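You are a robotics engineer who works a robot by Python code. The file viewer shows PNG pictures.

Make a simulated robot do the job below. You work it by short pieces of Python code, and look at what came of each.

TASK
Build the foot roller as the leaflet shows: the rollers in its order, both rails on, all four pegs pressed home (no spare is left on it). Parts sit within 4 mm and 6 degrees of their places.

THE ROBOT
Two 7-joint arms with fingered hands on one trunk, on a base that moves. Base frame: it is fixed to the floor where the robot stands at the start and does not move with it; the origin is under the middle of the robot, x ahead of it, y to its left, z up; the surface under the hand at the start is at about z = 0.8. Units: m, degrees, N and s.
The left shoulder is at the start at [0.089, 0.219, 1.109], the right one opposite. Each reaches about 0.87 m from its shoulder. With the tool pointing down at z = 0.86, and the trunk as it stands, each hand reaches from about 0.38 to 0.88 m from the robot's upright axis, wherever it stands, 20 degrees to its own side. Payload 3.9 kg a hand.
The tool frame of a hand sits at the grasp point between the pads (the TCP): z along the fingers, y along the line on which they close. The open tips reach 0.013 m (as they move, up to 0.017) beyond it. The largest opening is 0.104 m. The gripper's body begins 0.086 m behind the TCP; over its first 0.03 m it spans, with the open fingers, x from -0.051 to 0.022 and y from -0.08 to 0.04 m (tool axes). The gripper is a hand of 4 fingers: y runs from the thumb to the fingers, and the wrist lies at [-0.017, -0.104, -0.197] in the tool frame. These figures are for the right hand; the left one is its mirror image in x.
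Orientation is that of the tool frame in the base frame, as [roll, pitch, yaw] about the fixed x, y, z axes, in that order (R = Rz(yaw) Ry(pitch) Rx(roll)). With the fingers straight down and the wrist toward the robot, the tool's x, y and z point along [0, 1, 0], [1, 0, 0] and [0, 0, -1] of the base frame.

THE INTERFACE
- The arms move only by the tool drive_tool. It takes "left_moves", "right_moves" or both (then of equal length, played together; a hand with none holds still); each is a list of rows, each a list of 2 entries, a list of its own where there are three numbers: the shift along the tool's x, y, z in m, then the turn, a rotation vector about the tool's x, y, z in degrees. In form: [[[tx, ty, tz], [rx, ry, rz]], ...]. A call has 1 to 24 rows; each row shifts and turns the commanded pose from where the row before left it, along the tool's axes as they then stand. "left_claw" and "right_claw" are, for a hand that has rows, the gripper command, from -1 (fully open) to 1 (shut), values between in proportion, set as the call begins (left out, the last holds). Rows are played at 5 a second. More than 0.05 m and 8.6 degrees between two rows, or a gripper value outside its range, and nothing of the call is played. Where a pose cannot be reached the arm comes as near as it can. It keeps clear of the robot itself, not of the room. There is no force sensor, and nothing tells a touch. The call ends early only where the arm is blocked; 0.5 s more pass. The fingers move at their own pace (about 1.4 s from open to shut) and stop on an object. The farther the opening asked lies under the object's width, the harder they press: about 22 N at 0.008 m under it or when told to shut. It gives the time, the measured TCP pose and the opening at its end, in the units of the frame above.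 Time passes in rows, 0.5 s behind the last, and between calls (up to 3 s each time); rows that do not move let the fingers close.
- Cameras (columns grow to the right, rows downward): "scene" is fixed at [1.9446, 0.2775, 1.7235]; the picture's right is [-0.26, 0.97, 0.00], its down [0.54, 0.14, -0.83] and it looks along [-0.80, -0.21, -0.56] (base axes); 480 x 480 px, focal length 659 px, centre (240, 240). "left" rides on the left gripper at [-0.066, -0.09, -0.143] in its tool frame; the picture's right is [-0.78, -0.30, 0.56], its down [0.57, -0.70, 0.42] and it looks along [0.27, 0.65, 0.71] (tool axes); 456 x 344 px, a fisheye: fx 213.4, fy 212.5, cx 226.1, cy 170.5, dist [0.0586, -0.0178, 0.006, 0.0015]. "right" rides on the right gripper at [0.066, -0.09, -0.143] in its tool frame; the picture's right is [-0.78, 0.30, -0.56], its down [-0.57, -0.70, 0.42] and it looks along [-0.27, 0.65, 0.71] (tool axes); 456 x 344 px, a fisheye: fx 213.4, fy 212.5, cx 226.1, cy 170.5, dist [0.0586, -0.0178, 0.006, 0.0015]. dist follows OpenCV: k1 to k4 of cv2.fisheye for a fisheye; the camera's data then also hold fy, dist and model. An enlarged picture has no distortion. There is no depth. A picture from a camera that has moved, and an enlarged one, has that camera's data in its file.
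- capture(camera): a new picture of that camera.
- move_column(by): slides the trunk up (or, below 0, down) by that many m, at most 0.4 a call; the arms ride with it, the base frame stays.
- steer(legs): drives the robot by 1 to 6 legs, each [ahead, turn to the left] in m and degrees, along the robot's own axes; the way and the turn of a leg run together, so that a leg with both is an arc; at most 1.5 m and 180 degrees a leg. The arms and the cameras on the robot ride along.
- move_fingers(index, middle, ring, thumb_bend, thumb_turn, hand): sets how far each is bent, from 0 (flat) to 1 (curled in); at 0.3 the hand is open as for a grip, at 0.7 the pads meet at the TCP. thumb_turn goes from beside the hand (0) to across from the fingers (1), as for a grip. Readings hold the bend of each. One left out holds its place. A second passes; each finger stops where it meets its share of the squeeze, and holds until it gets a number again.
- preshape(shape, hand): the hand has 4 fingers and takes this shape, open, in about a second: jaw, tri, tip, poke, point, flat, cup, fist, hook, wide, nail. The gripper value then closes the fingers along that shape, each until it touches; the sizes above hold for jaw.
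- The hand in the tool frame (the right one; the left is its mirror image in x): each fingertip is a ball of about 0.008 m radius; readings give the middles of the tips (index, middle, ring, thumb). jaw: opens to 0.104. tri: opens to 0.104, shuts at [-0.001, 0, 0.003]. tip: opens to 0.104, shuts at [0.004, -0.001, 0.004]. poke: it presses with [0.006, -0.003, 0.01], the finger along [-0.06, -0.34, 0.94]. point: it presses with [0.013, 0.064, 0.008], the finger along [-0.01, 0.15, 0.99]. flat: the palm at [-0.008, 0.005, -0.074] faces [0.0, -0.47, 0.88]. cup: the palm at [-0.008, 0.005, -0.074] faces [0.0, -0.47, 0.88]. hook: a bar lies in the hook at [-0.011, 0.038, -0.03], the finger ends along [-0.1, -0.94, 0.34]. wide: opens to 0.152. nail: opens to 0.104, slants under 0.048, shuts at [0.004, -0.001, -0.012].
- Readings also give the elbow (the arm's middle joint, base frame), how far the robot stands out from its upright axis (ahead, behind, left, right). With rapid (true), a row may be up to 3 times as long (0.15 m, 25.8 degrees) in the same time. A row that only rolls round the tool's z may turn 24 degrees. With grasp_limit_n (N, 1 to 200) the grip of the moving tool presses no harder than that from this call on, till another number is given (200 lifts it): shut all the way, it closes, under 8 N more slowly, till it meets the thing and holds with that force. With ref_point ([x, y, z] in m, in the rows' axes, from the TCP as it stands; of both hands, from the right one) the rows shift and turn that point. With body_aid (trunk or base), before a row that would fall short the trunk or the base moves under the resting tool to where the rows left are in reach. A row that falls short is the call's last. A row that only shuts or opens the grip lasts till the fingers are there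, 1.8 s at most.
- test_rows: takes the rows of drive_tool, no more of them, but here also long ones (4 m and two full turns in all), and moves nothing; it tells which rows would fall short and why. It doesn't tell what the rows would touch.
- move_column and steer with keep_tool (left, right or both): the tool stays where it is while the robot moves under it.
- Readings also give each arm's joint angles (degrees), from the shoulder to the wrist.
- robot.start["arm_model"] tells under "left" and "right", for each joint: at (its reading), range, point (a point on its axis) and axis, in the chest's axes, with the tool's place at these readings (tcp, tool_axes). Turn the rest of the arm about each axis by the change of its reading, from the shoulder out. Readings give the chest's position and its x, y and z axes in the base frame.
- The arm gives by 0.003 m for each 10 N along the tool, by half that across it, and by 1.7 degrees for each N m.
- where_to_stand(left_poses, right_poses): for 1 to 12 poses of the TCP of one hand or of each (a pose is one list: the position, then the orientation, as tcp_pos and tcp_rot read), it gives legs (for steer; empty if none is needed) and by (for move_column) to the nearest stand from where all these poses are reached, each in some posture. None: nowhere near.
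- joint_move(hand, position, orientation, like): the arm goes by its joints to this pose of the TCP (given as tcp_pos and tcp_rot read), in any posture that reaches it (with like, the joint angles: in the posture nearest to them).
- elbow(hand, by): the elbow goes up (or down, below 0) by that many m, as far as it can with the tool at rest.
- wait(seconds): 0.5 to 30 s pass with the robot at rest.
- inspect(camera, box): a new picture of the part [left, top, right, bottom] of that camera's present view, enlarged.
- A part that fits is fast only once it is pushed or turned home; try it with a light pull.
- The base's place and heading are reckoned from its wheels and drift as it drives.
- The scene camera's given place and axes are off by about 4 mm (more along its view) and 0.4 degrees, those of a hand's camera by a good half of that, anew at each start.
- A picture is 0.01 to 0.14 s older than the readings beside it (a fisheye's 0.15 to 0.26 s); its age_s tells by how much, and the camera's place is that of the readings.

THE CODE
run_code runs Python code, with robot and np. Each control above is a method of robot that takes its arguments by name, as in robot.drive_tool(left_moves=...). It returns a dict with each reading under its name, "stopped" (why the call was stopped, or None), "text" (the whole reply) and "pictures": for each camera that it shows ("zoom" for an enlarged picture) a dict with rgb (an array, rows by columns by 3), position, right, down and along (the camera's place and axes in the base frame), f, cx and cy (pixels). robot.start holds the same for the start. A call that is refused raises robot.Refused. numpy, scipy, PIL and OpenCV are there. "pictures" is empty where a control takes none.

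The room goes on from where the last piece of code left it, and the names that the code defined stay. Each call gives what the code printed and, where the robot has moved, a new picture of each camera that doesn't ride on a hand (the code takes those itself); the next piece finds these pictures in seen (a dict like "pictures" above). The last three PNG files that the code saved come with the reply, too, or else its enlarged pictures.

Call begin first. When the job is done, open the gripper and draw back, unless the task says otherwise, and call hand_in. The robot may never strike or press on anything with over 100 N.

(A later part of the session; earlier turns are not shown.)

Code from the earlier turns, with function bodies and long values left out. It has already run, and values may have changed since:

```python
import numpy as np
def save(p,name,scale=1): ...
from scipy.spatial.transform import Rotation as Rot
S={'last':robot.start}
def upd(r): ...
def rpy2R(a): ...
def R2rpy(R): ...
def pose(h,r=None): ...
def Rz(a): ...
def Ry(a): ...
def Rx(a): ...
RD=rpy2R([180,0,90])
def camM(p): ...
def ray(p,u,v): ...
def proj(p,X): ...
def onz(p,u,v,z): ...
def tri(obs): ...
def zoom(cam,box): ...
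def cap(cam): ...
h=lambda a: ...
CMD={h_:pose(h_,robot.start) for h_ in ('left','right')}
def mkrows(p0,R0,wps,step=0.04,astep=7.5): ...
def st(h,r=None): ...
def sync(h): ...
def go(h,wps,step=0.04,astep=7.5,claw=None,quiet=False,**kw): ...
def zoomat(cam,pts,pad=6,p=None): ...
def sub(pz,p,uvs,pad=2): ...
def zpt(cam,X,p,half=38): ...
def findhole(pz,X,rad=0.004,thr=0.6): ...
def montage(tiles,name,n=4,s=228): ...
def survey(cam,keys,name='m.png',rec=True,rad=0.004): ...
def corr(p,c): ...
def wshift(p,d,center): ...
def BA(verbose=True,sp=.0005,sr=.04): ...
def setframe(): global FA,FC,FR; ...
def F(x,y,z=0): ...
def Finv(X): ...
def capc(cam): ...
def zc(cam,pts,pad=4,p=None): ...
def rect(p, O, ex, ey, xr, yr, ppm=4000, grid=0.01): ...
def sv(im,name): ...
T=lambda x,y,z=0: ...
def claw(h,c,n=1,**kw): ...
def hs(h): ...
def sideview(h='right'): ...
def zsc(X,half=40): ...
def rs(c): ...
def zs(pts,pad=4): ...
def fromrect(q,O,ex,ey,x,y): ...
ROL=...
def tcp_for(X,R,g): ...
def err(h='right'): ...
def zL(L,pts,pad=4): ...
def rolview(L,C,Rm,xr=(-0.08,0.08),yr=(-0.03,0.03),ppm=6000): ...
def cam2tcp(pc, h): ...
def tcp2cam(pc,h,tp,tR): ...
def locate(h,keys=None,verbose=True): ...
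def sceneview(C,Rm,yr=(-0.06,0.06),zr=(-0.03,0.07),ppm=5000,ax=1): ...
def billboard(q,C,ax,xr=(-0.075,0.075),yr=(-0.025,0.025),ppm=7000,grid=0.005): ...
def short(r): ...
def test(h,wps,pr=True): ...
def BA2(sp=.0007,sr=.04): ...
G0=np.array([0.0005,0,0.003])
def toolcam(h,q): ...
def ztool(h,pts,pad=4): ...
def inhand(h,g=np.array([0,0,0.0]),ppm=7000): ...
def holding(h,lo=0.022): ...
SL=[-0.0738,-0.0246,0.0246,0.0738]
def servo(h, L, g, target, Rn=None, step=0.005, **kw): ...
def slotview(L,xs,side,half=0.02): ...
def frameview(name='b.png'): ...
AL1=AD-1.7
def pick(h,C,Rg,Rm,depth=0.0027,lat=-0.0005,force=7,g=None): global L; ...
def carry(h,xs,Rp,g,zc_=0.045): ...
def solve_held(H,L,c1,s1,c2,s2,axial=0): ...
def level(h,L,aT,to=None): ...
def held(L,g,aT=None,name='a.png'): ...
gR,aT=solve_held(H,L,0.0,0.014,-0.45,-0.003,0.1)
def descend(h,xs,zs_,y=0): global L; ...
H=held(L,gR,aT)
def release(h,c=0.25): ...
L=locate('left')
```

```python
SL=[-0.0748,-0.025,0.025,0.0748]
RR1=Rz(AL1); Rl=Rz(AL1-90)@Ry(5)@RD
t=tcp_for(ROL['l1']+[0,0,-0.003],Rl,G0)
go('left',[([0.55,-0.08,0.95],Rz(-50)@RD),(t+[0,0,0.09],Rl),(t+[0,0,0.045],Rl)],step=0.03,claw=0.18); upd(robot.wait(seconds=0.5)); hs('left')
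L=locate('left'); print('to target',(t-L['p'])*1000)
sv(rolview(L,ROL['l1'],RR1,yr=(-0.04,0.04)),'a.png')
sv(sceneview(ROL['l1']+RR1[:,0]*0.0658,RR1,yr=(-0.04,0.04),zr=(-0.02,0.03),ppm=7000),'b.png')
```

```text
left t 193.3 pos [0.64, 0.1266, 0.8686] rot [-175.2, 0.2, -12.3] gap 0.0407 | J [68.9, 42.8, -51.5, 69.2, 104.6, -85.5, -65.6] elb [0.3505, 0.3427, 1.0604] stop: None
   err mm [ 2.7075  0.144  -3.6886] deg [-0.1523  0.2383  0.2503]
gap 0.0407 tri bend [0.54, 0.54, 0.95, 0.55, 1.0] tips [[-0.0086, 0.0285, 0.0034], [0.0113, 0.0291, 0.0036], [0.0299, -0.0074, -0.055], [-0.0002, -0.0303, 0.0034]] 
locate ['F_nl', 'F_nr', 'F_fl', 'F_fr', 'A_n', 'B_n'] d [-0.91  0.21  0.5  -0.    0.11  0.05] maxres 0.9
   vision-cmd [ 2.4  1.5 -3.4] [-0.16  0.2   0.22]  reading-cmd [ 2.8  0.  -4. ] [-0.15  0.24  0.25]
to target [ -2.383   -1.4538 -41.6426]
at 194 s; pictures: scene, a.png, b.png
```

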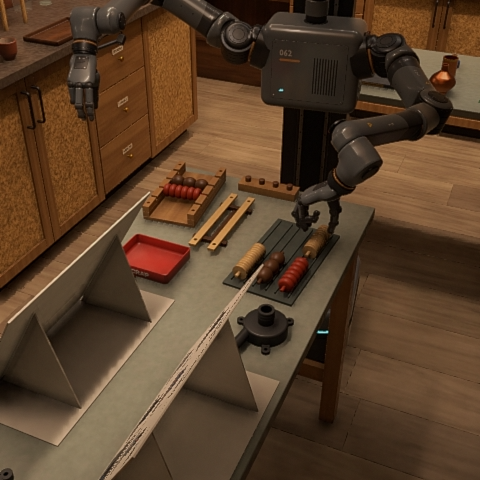

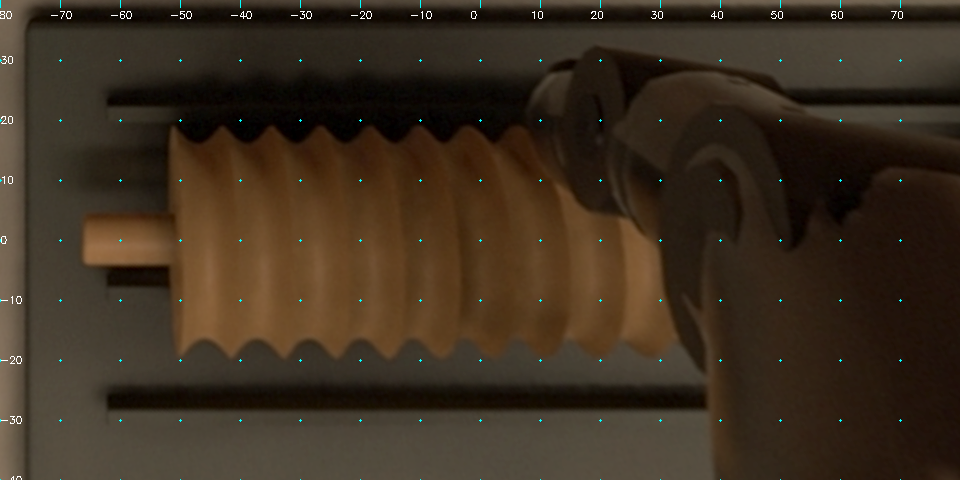

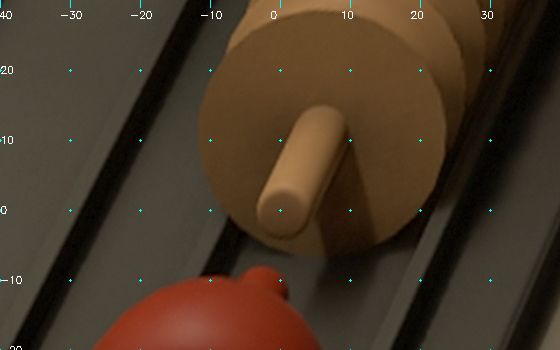

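```python
pick('left',ROL['l1'],Rl,RR1,depth=0.003,lat=0.0)
```

```text
locate ['F_fl', 'F_fr', 'A_n', 'B_n'] d [-0.   -0.23  0.91 -0.02  0.01  0.01] maxres 0.3
   vision-cmd [ 1.2 -0.  -2. ] [-0.09  0.24  0.29]  reading-cmd [ 2.3 -0.7 -1. ] [-0.17  0.14  0.25]
to target [  1.1817   1.4915 -19.3171]
gap 0.0407 tri bend [0.54, 0.54, 0.95, 0.55, 1.0] tips [[-0.0086, 0.0285, 0.0034], [0.0113, 0.0291, 0.0036], [0.0299, -0.0074, -0.055], [-0.0002, -0.0303, 0.0034]] 
locate ['F_fl', 'A_n', 'A_f', 'B_n'] d [-0.88  0.56  0.43 -0.    0.02 -0.01] maxres 0.6
   vision-cmd [ 1.  -0.1 -1.8] [-0.15  0.22  0.35]  reading-cmd [ 2.2 -0.2 -0. ] [-0.15  0.24  0.25]
to target [ 0.1794  0.0275 -0.2677]
gap 0.0319 tri bend [0.58, 0.58, 0.96, 0.57, 1.0] tips [[-0.0094, 0.0232, 0.0042], [0.0106, 0.0233, 0.0044], [0.0299, -0.0074, -0.055], [-0.0002, -0.0254, 0.002]] 
gap 0.0302 tri bend [0.58, 0.58, 1.0, 0.58, 1.0] tips [[-0.0094, 0.0232, 0.0042], [0.0106, 0.0233, 0.0044], [0.03, -0.0057, -0.061], [-0.0002, -0.0254, 0.002]] 
gap 0.03 tri bend [0.58, 0.58, 1.0, 0.58, 1.0] tips [[-0.0094, 0.0232, 0.0042], [0.0106, 0.0233, 0.0044], [0.0304, -0.0048, -0.0633], [-0.0002, -0.0254, 0.002]] 
gap 0.03 tri bend [0.58, 0.58, 1.0, 0.58, 1.0] tips [[-0.0094, 0.0232, 0.0042], [0.0106, 0.0233, 0.0044], [0.0304, -0.0048, -0.0633], [-0.0002, -0.0254, 0.002]]
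at 202 s; pictures: scene, b.png, a.png
```

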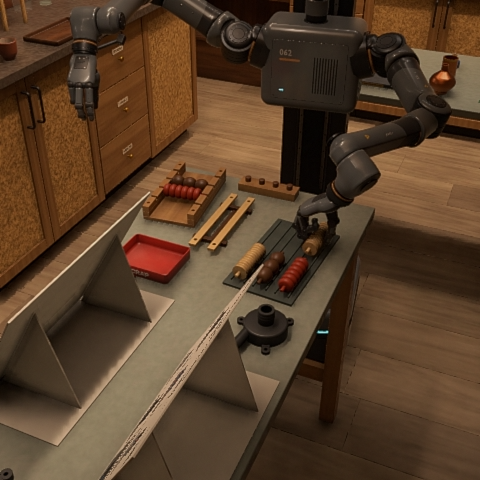

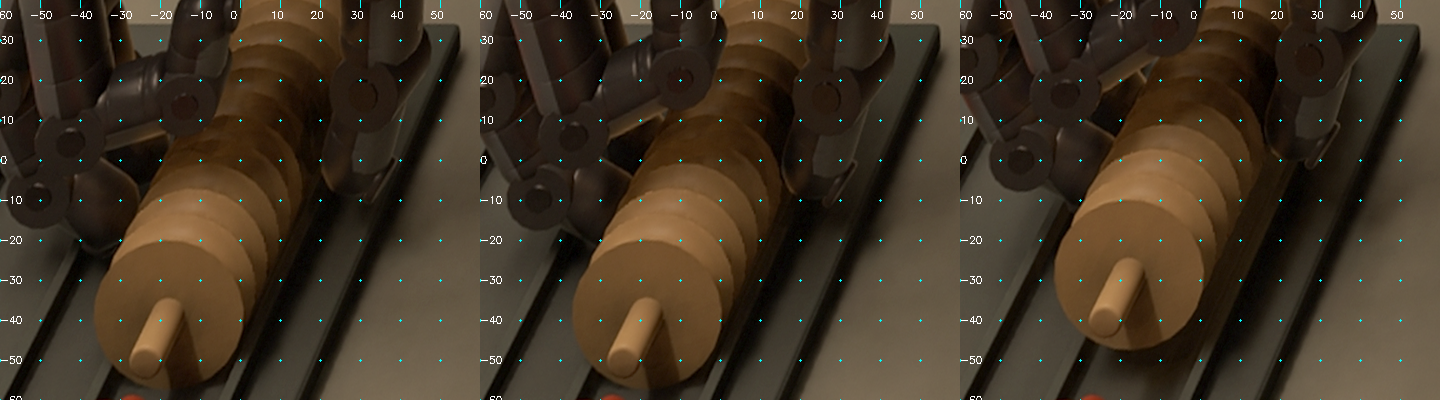

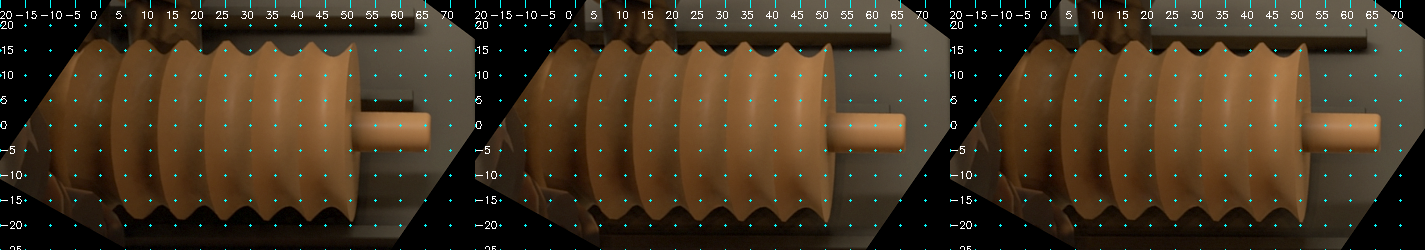

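```python
gR=np.array([0,-0.0005,0.0005]); Rp=Rz(FA)@Ry(-25)@RD
if test('left',[(CMD['left'][0]+[0,0,0.06],None),(F(SL[0],0,0.05),Rp),(F(SL[0],0,-0.005),Rp)]):
    carry('left',SL[0],Rp,gR,zc_=0.052)
    upd(robot.wait(seconds=0.5)); L=locate('left')
    servo('left',L,gR,F(SL[0],0,0.025)); upd(robot.wait(seconds=0.5)); L=locate('left'); H=held(L,gR)
```

```text
every row is in reach
gap 0.0304 tri bend [0.58, 0.58, 1.0, 0.58, 1.0] tips [[-0.0094, 0.0232, 0.0042], [0.0106, 0.0233, 0.0044], [0.0304, -0.0048, -0.0633], [-0.0002, -0.0254, 0.002]] 
gap 0.0315 tri bend [0.58, 0.58, 1.0, 0.58, 1.0] tips [[-0.0094, 0.0232, 0.0042], [0.0114, 0.0246, 0.0025], [0.0304, -0.0048, -0.0633], [-0.0002, -0.0254, 0.002]] 
left t 210.6 pos [0.4254, -0.2463, 0.8973] rot [155.1, 0.2, 87.3] gap 0.0297 | J [65.6, -6.5, -81.1, 94.8, -0.1, -108.3, 95.9] elb [0.3215, 0.116, 0.9676] stop: None
   err mm [0.1554 1.0247 0.3625] deg [-0.1953  0.1089 -0.2229]
gap 0.0297 tri bend [0.58, 0.58, 1.0, 0.59, 1.0] tips [[-0.0094, 0.0232, 0.0042], [0.0113, 0.0241, 0.0032], [0.0304, -0.0048, -0.0633], [-0.0002, -0.0254, 0.002]] 
locate ['F_nl', 'F_nr', 'F_fr', 'B_n'] d [ 1.25 -1.82  1.03 -0.05 -0.    0.03] maxres 0.6
   vision-cmd [ 0.9 -0.3 -1. ] [-0.14  0.12 -0.18]  reading-cmd [0.2 0.9 0.3] [ 0.01  0.2  -0.22]
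locate ['F_nl', 'F_nr', 'B_n'] d [ 0.11 -1.82  1.6  -0.02  0.01  0.02] maxres 0.3
   vision-cmd [ 2.1 -1.3 -1.8] [-0.09  0.14 -0.16]  reading-cmd [ 2.4 -1.   0.8] [-0.1   0.1  -0.22]
C in frame [-73.5283  -0.9341  24.1814] ax [ 0.0028  1.     -0.0017] up1 [ 0.5565 -0.0242  0.8305] up2 [-0.498   0.0244  0.8669]
at 213 s; pictures: scene, a.png
```

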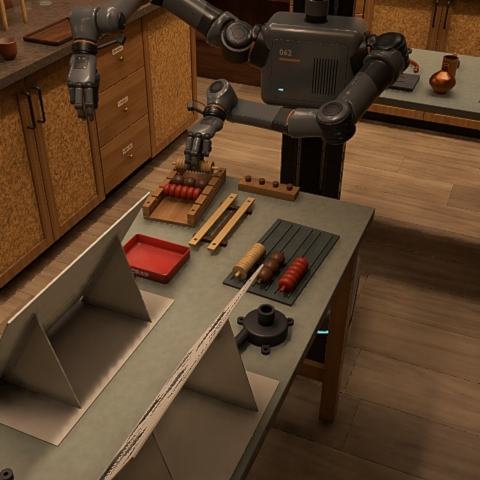

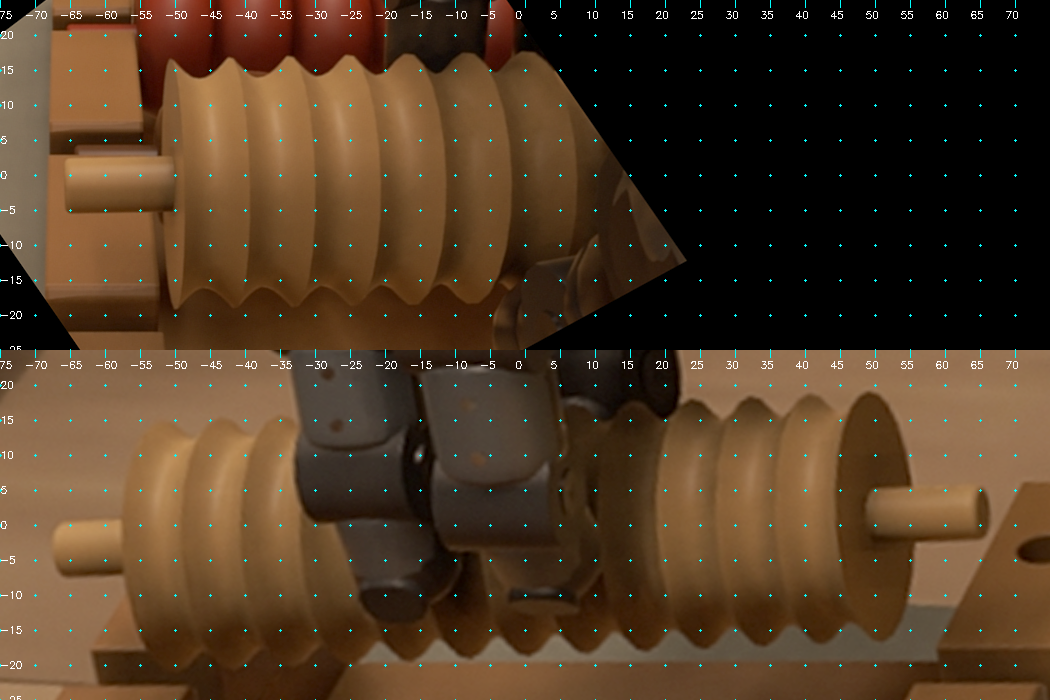

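```python
gR,aT=solve_held(H,L,-0.25,0.018,-0.7,0.040,-0.3)
servo('left',L,gR,F(SL[0],0,0.021),level('left',L,aT),astep=1); upd(robot.wait(seconds=0.5)); L=locate('left')
descend('left',SL[0],(0.019,)); H=held(L,gR,aT)
```

```text
centre in frame [-73.1226  -1.2362  23.6082] axis [-0.0169  0.9993  0.0331]
locate ['F_nl', 'F_nr', 'B_n'] d [ 0.3  -1.27  1.4   0.   -0.    0.02] maxres 0.2
   vision-cmd [ 2.4 -0.7 -1.3] [0.23 0.22 0.16]  reading-cmd [ 2.1  0.3 -0.7] [0.31 0.2  0.24]
4 [-75.   -0.5  18. ] [ 0.0033  1.     -0.003 ] 0.0303
C in frame [-74.9947  -0.5202  17.9726] ax [ 0.0033  1.     -0.003 ] up1 [ 0.5618 -0.0237  0.827 ] up2 [-0.5006  0.0259  0.8653]
at 216 s; pictures: scene, a.png
```

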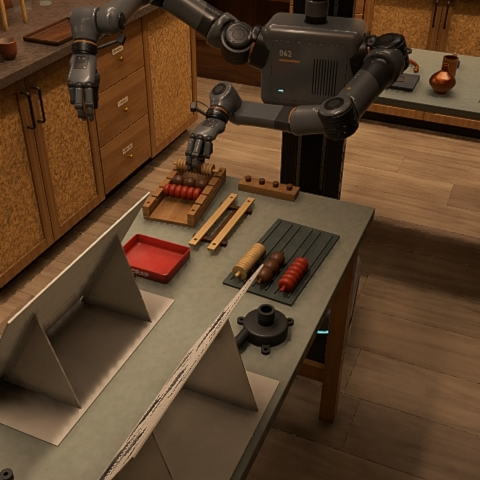

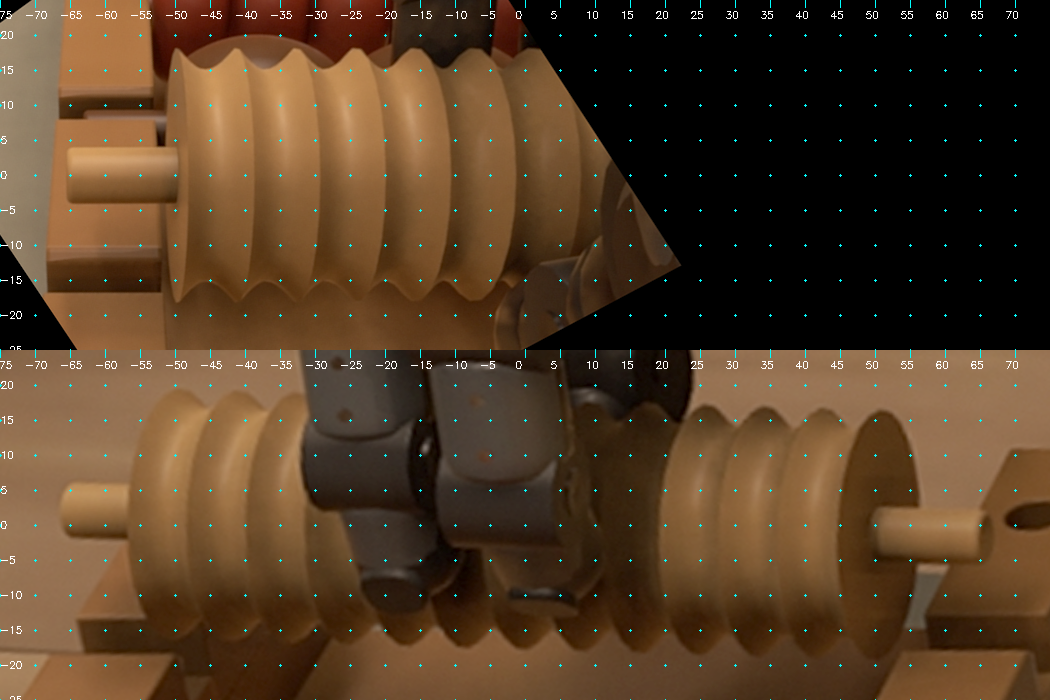

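```python
hs('left')
gR,aT=solve_held(H,L,0.2,0.003,0.3,-0.028,0.3)
descend('left',SL[0],(0.019,)); hs('left'); H=held(L,gR,aT)
```

```text
gap 0.0303 tri bend [0.58, 0.58, 1.0, 0.58, 1.0] tips [[-0.0094, 0.0232, 0.0042], [0.0112, 0.0241, 0.004], [0.0304, -0.0048, -0.0633], [-0.0004, -0.0258, 0.0031]] 
centre in frame [-75.077   -0.219   18.2702] axis [ 0.0319  0.9993 -0.0187]
4 [-75.1  -0.1  19.9] [ 0.0052  1.     -0.0011] 0.0303
gap 0.0303 tri bend [0.58, 0.58, 1.0, 0.58, 1.0] tips [[-0.0094, 0.0232, 0.0042], [0.0112, 0.0241, 0.004], [0.0304, -0.0048, -0.0633], [-0.0004, -0.0258, 0.0031]] 
C in frame [-75.088   -0.0938  19.9358] ax [ 0.0052  1.     -0.0011] up1 [ 0.5668 -0.0266  0.8234] up2 [-0.4996  0.0251  0.8659]
at 217 s; pictures: scene, a.png
```

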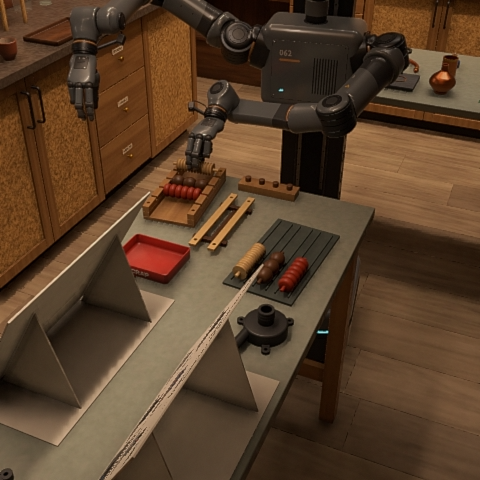

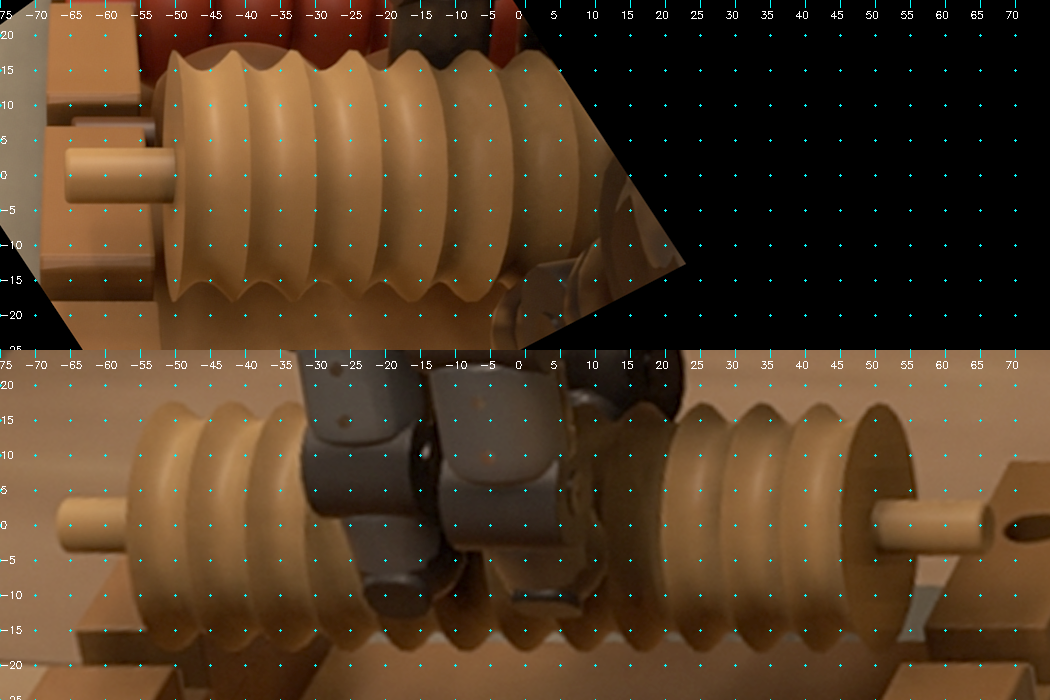

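```python
descend('left',SL[0],(0.0165,0.013,0.009,0.005)); H=held(L,gR,aT)
```

```text
4 [-74.2  -0.1  16.4] [-0.0035  1.     -0.0016] 0.0303
3 [-75.2   0.5  12.6] [-0.0034  1.     -0.001 ] 0.0295
3 [-74.4   0.8   9.2] [ 0.0029  1.     -0.0003] 0.0293
4 [-75.   -0.6   5.1] [ 0.0028  1.     -0.0001] 0.0293
C in frame [-75.0062  -0.6441   5.0579] ax [ 0.0028  1.     -0.0001] up1 [ 0.5629 -0.0259  0.8261] up2 [-0.5055  0.0234  0.8625]
at 222 s; pictures: scene, a.png
```

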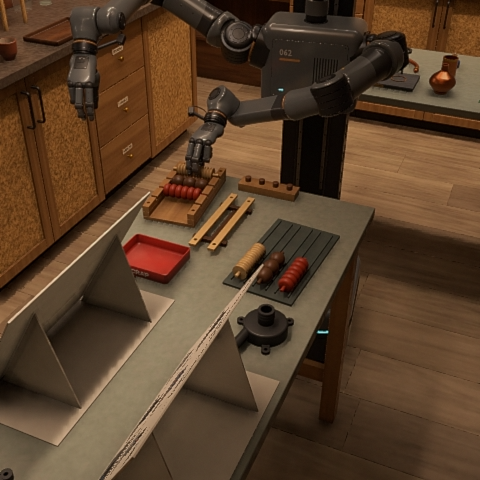

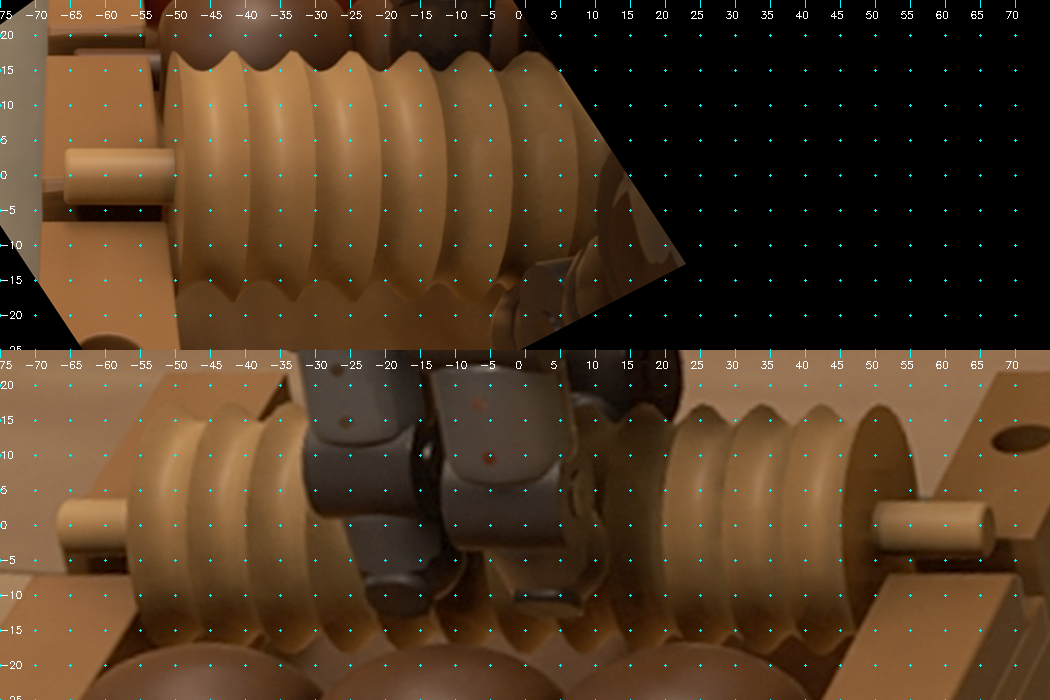

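```python
descend('left',SL[0]+0.0002,(0.001,-0.0035)); H=held(L,gR,aT)
```

```text
4 [-75.9   0.2   0.5] [-0.0056  1.      0.0009] 0.0306
4 [-74.3  -0.1  -3.2] [0.0044 1.     0.0015] 0.0311
C in frame [-74.2641  -0.1185  -3.2253] ax [0.0044 1.     0.0015] up1 [ 0.5635 -0.0281  0.8256] up2 [-0.5091  0.023   0.8604]
at 225 s; pictures: scene, a.png
```

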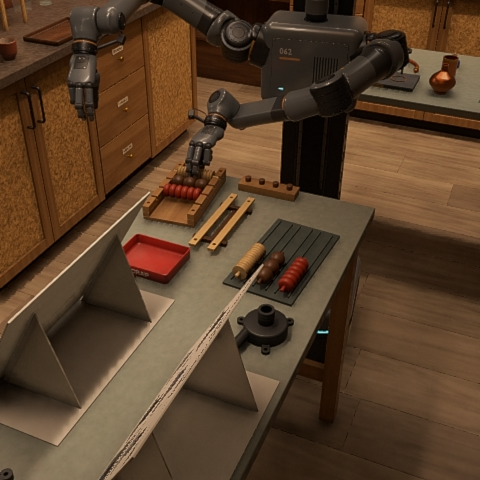

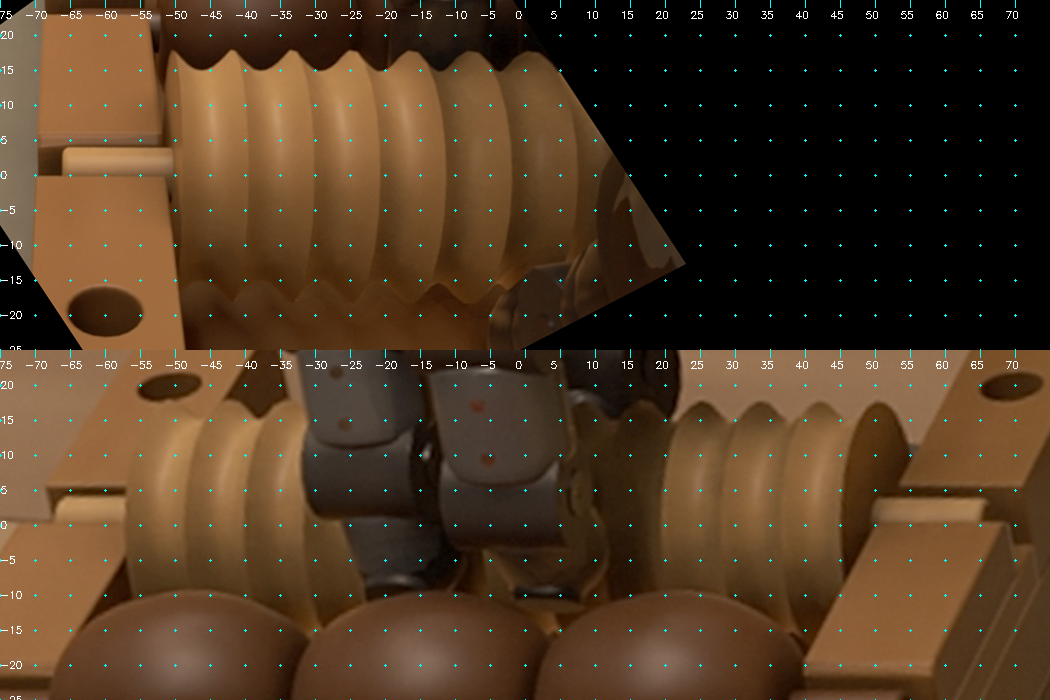

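```python
release('left'); L=locate('left'); frameview()
sv(np.hstack([slotview(L,SL[0],-1),slotview(L,SL[1],-1)]),'a.png')
go('left',[([0.52,-0.08,0.98],Rz(-30)@RD),([0.52,0.30,1.03],Rz(-40)@RD)],step=0.03)
```

```text
gap 0.0385 tri bend [0.55, 0.56, 0.98, 0.55, 1.0] tips [[-0.009, 0.0267, 0.0041], [0.011, 0.0265, 0.0023], [0.0301, -0.0066, -0.0593], [0.0005, -0.0288, 0.003]] 
gap 0.0377 tri bend [0.55, 0.55, 0.95, 0.56, 1.0] tips [[-0.009, 0.0267, 0.0041], [0.0101, 0.0279, 0.003], [0.0299, -0.0072, -0.0535], [-0.0003, -0.0274, 0.0031]] 
locate ['F_nl', 'F_nr', 'F_fr', 'B_n'] d [ 0.34 -1.    0.26 -0.03  0.05  0.01] maxres 0.7
   vision-cmd [ 1.6 -0.5 -1.4] [-0.06  0.09 -0.15]  reading-cmd [ 1.3 -0.6 -0.1] [-0.03  0.22 -0.18]
left t 234.3 pos [0.5209, 0.2984, 1.0274] rot [-179.9, 0.2, 50.2] gap 0.0405 | J [76.1, 106.9, -62.3, 120.5, 116.6, -56.0, -7.8] elb [0.1207, 0.4936, 1.2014] stop: None
   err mm [ 0.9 -1.6 -2.6] deg [-0.0893  0.205   0.1998]
at 234 s; pictures: scene, b.png, a.png
```

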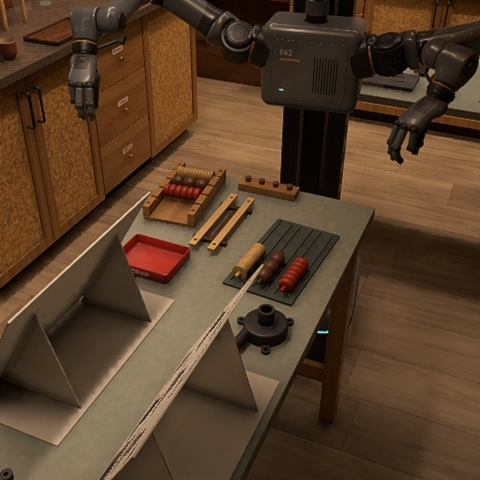

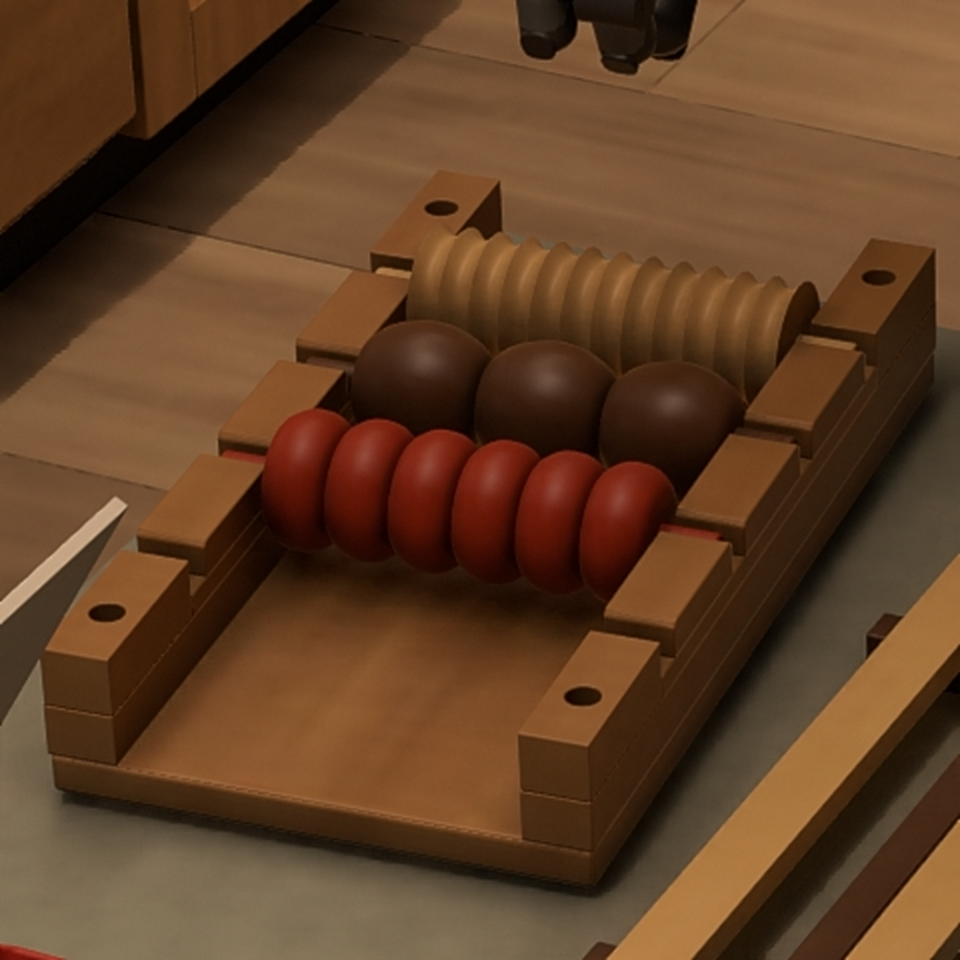

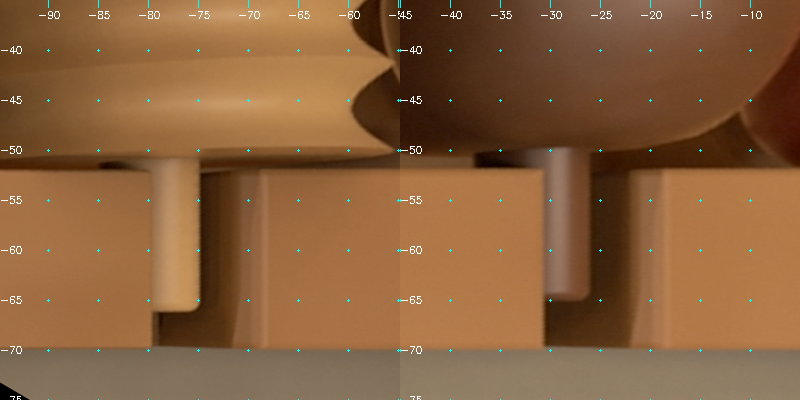

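```python
ROL['l2']=np.array([0.7580,-0.0113,0.8273]); RA=-12.1; RR=Rz(RA)
Rg=Rz(RA+90)@Ry(-17)@RD; G0r=np.array([-0.0005,0,0.0033])
Cg=ROL['l2']+RR@np.array([-0.033,0,0])
t=tcp_for(Cg+[0,0,0.001],Rg,G0r)
if test('right',[([0.56,-0.25,0.99],Rz(45)@RD),(t+[0,0,0.1],Rg),(t,Rg)]):
    go('right',[([0.56,-0.25,0.99],Rz(45)@RD),(t+[0,0,0.1],Rg),(t+[0,0,0.045],Rg)],step=0.03,claw=0.22); upd(robot.wait(seconds=0.5)); hs('right')
    L=locate('right'); print('to target',(t-L['p'])*1000)
    sv(rolview(L,ROL['l2'],RR,xr=(-0.12,0.04),yr=(-0.04,0.08)),'a.png')
    sv(sceneview(ROL['l2']+RR[:,0]*0.0658,RR,yr=(-0.04,0.08),zr=(-0.02,0.03),ppm=7000),'b.png')
```

```text
every row is in reach
right t 239.2 pos [0.7262, -0.0057, 0.8789] rot [163.1, -0.4, 168.0] gap 0.0413 | J [71.4, 25.2, -43.8, 46.1, 105.2, -64.3, -58.5] elb [0.3702, -0.2575, 1.0505] stop: None
   err mm [ 1.158  -0.4788  2.4442] deg [-0.0143  0.4121  0.1003]
gap 0.0413 tri bend [0.54, 0.55, 0.95, 0.52, 1.0] tips [[0.009, 0.0282, 0.004], [-0.0108, 0.0268, 0.0039], [-0.03, -0.0075, -0.0547], [0.0, -0.0291, 0.0021]] 
locate [] d [0. 0. 0. 0. 0. 0.] maxres None
   vision-cmd [-0.   0.6  2.5] [-0.13  0.14  0.06]  reading-cmd [ 1.2 -0.9  2.7] [-0.15  0.24  0.  ]
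to target [  0.0115  -0.6189 -47.456 ]
at 240 s; pictures: scene, a.png, b.png
```

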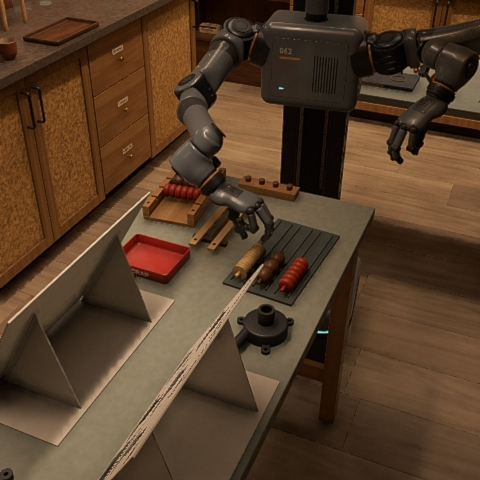

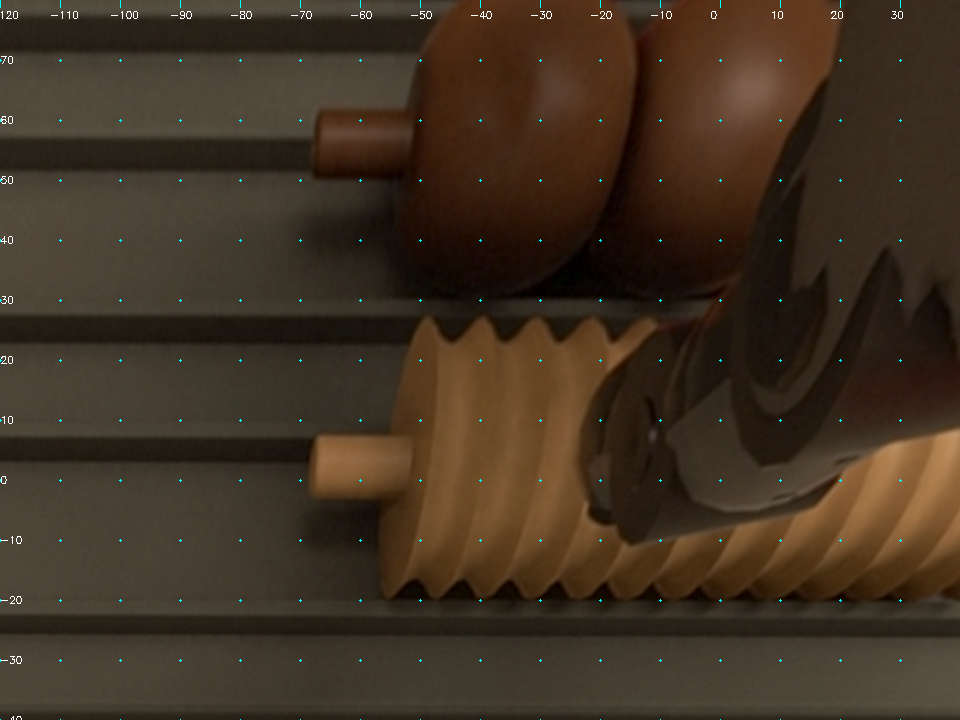

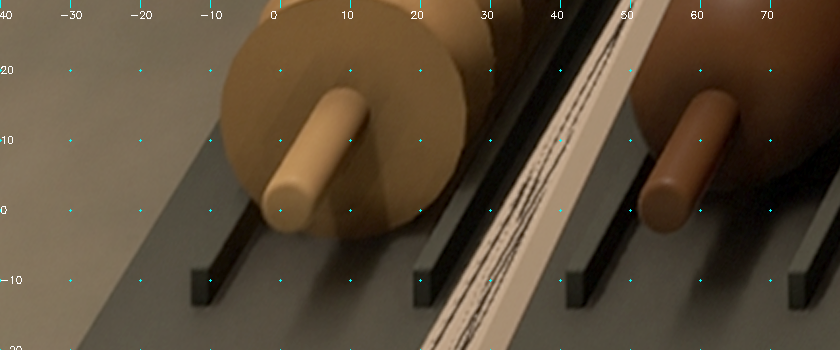

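```python
ROL['l2']=ROL['l2']+RR@np.array([-0.001,0.0015,0]); Cg=ROL['l2']+RR@np.array([-0.032,-0.001,0])
t=tcp_for(Cg+[0,0,0.0005],Rg,G0r); e=np.array([0.0006,0,0.0022])
go('right',(t-e+[0,0,0.015],Rg),step=0.01); 
go('right',(t-e,Rg),step=0.004); 
a=sceneview(Cg,RR,yr=(-0.06,0.07),zr=(-0.06,0.04),ppm=4000)
claw('right',1.0,grasp_limit_n=5); upd(robot.wait(seconds=0.5)); hs('right')
go('right',(CMD['right'][0]+RR@[-0.03,0,0.0005],None),step=0.005); hs('right')
b=sceneview(Cg,RR,yr=(-0.06,0.07),zr=(-0.06,0.04),ppm=4000)
sv(np.hstack([a,b]),'b.png')
```

```text
right t 241.0 pos [0.7258, -0.0064, 0.8441] rot [163.2, -0.2, 167.9] gap 0.0413 | J [70.1, 22.3, -43.2, 41.5, 104.6, -63.4, -62.6] elb [0.3708, -0.248, 1.0382] stop: None
   err mm [ 1.2532 -1.6677  0.3442] deg [-0.1536  0.2375  0.0003]
right t 242.1 pos [0.7268, -0.0035, 0.8296] rot [163.2, -0.2, 167.9] gap 0.0413 | J [70.1, 20.4, -42.6, 38.1, 104.4, -63.2, -65.2] elb [0.3681, -0.2379, 1.0369] stop: None
   err mm [2.2532 1.2323 0.8442] deg [-0.1536  0.2375  0.0003]
gap 0.0319 tri bend [0.58, 0.58, 0.98, 0.58, 1.0] tips [[0.0093, 0.0233, 0.0043], [-0.0114, 0.0226, 0.0039], [-0.0302, -0.0075, -0.0593], [0.0004, -0.0247, 0.0026]] 
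gap 0.0326 tri bend [0.58, 0.58, 1.0, 0.58, 1.0] tips [[0.0093, 0.0233, 0.0043], [-0.0114, 0.0226, 0.0039], [-0.0299, -0.0059, -0.0618], [0.0004, -0.0247, 0.0026]] 
right t 245.7 pos [0.6954, 0.0022, 0.8311] rot [163.2, -0.2, 167.9] gap 0.0322 | J [62.3, 28.4, -45.2, 59.8, 101.6, -58.5, -54.1] elb [0.3547, -0.287, 1.0104] stop: None
   err mm [0.1867 0.6437 1.8442] deg [-0.1536  0.2375  0.0003]
gap 0.0322 tri bend [0.58, 0.58, 1.0, 0.58, 1.0] tips [[0.0089, 0.0238, 0.0038], [-0.0116, 0.0237, 0.0034], [-0.0304, -0.0055, -0.0615], [0.0004, -0.0247, 0.0026]]
at 246 s; pictures: scene, b.png
```

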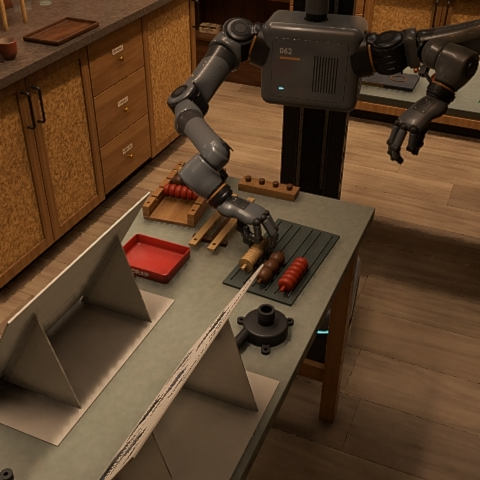

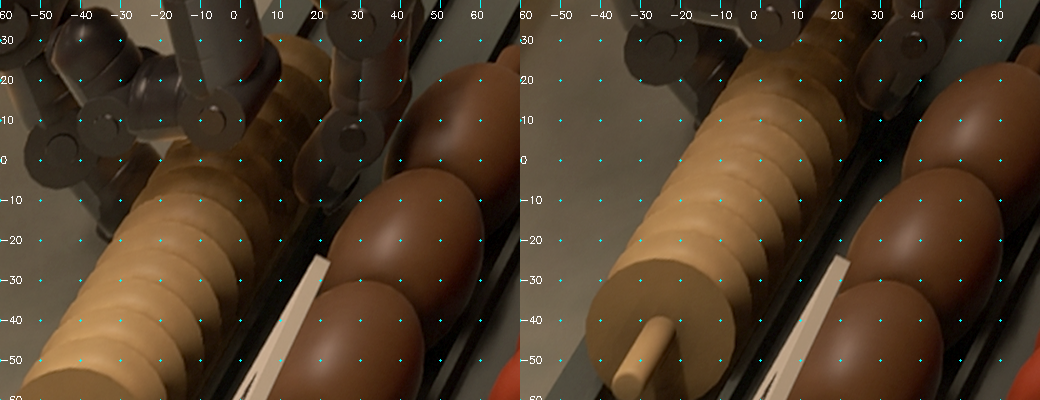

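```python
go('right',(CMD['right'][0]+RR@[-0.09,0,0.0],None),step=0.007); hs('right')
claw('right',0.17)
ROL['l2']=ROL['l2']+RR@np.array([-0.12,0,0])
go('right',(CMD['right'][0]-CMD['right'][1][:,2]*0.03,None),step=0.006,quiet=True)
Rg=Rz(RA+90)@Ry(3)@RD
t=tcp_for(ROL['l2']+[0,0,-0.003],Rg,G0r)
go('right',(t+[0,0,0.05],Rg),step=0.01); upd(robot.wait(seconds=0.5))
L=locate('right'); print('to target',(t-L['p'])*1000)
sv(rolview(L,ROL['l2'],RR,xr=(-0.08,0.08),yr=(-0.04,0.04)),'a.png')
sv(sceneview(ROL['l2']+RR[:,0]*0.0658,RR,yr=(-0.04,0.08),zr=(-0.02,0.03),ppm=7000),'b.png')
```

```text
right t 248.8 pos [0.609, 0.0208, 0.8303] rot [163.2, -0.2, 167.9] gap 0.0315 | J [53.4, 41.5, -51.2, 91.6, 94.8, -48.3, -35.4] elb [0.3171, -0.3559, 0.9999] stop: None
   err mm [1.7872 0.3781 1.0442] deg [-0.1536  0.2375  0.0003]
gap 0.0315 tri bend [0.58, 0.58, 1.0, 0.58, 1.0] tips [[0.0089, 0.0238, 0.0038], [-0.0116, 0.0237, 0.0034], [-0.0304, -0.0055, -0.0615], [0.0004, -0.0247, 0.0026]] 
gap 0.0417 tri bend [0.53, 0.53, 0.96, 0.54, 1.0] tips [[0.0093, 0.0298, 0.0043], [-0.0109, 0.0301, 0.0041], [-0.0303, -0.0063, -0.0561], [0.0001, -0.03, 0.0029]] 
right t 252.8 pos [0.6401, 0.016, 0.8789] rot [-177.0, -0.3, 167.9] gap 0.042 | J [71.2, 34.7, -57.1, 78.1, 91.0, -66.7, -26.5] elb [0.3604, -0.3029, 1.0584] stop: None
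   err mm [0.55   0.1958 1.3045] deg [0.0629 0.2933 0.    ]
locate ['B_n'] d [ 0.43 -1.41 -0.02 -0.01 -0.    0.02] maxres 0.2
   vision-cmd [-1.1 -0.3  0.5] [0.14 0.09 0.09]  reading-cmd [ 0.8 -0.   1.7] [ 0.16  0.27 -0.  ]
to target [  1.08     0.32   -50.4731]
at 253 s; pictures: scene, a.png, b.png
```

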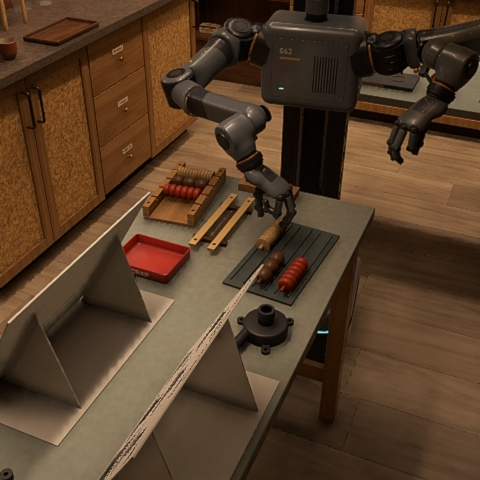

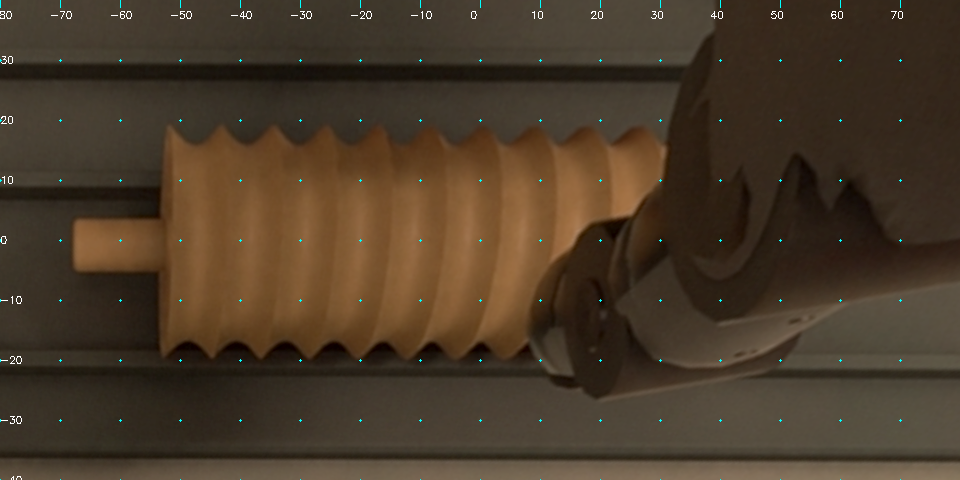

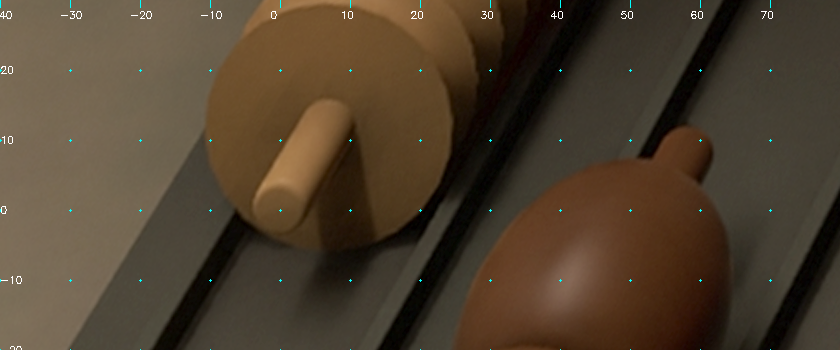

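```python
ROL['l2']=ROL['l2']+RR@np.array([-0.0015,-0.0006,0])
pick('right',ROL['l2'],Rg,RR,depth=0.0035,lat=0.0,g=G0r)
```

```text
locate [] d [0. 0. 0. 0. 0. 0.] maxres None
   vision-cmd [0.5 0.6 1.4] [0.21 0.17 0.02]  reading-cmd [ 0.3 -0.7  0.4] [ 0.24  0.15 -0.  ]
to target [ -1.5494  -0.9567 -18.9657]
gap 0.042 tri bend [0.53, 0.53, 0.95, 0.54, 1.0] tips [[0.0093, 0.0298, 0.0043], [-0.0109, 0.0301, 0.0041], [-0.0294, -0.007, -0.0541], [0.0001, -0.03, 0.0029]] 
locate [] d [0. 0. 0. 0. 0. 0.] maxres None
   vision-cmd [-0.9 -0.1  2.2] [ 0.31  0.2  -0.08]  reading-cmd [ 0.8 -0.5  0.4] [ 0.31  0.03 -0.  ]
to target [ 1.3944  0.7278 -0.7497]
gap 0.0312 tri bend [0.58, 0.58, 0.98, 0.57, 1.0] tips [[0.0088, 0.0234, 0.0036], [-0.0108, 0.0236, 0.0049], [-0.0297, -0.0072, -0.0591], [-0.0003, -0.0249, 0.0034]] 
gap 0.0301 tri bend [0.58, 0.58, 1.0, 0.58, 1.0] tips [[0.0088, 0.0234, 0.0036], [-0.0108, 0.0236, 0.0049], [-0.03, -0.0061, -0.0634], [-0.0003, -0.0249, 0.0034]] 
gap 0.03 tri bend [0.58, 0.58, 1.0, 0.58, 1.0] tips [[0.0088, 0.0234, 0.0036], [-0.0108, 0.0236, 0.0049], [-0.0304, -0.0055, -0.0639], [-0.0003, -0.0249, 0.0034]] 
gap 0.0296 tri bend [0.58, 0.58, 1.0, 0.58, 1.0] tips [[0.0088, 0.0234, 0.0036], [-0.0108, 0.0236, 0.0049], [-0.0304, -0.0041, -0.0637], [0.0013, -0.0247, 0.0032]]
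at 262 s; pictures: scene, b.png, a.png
```

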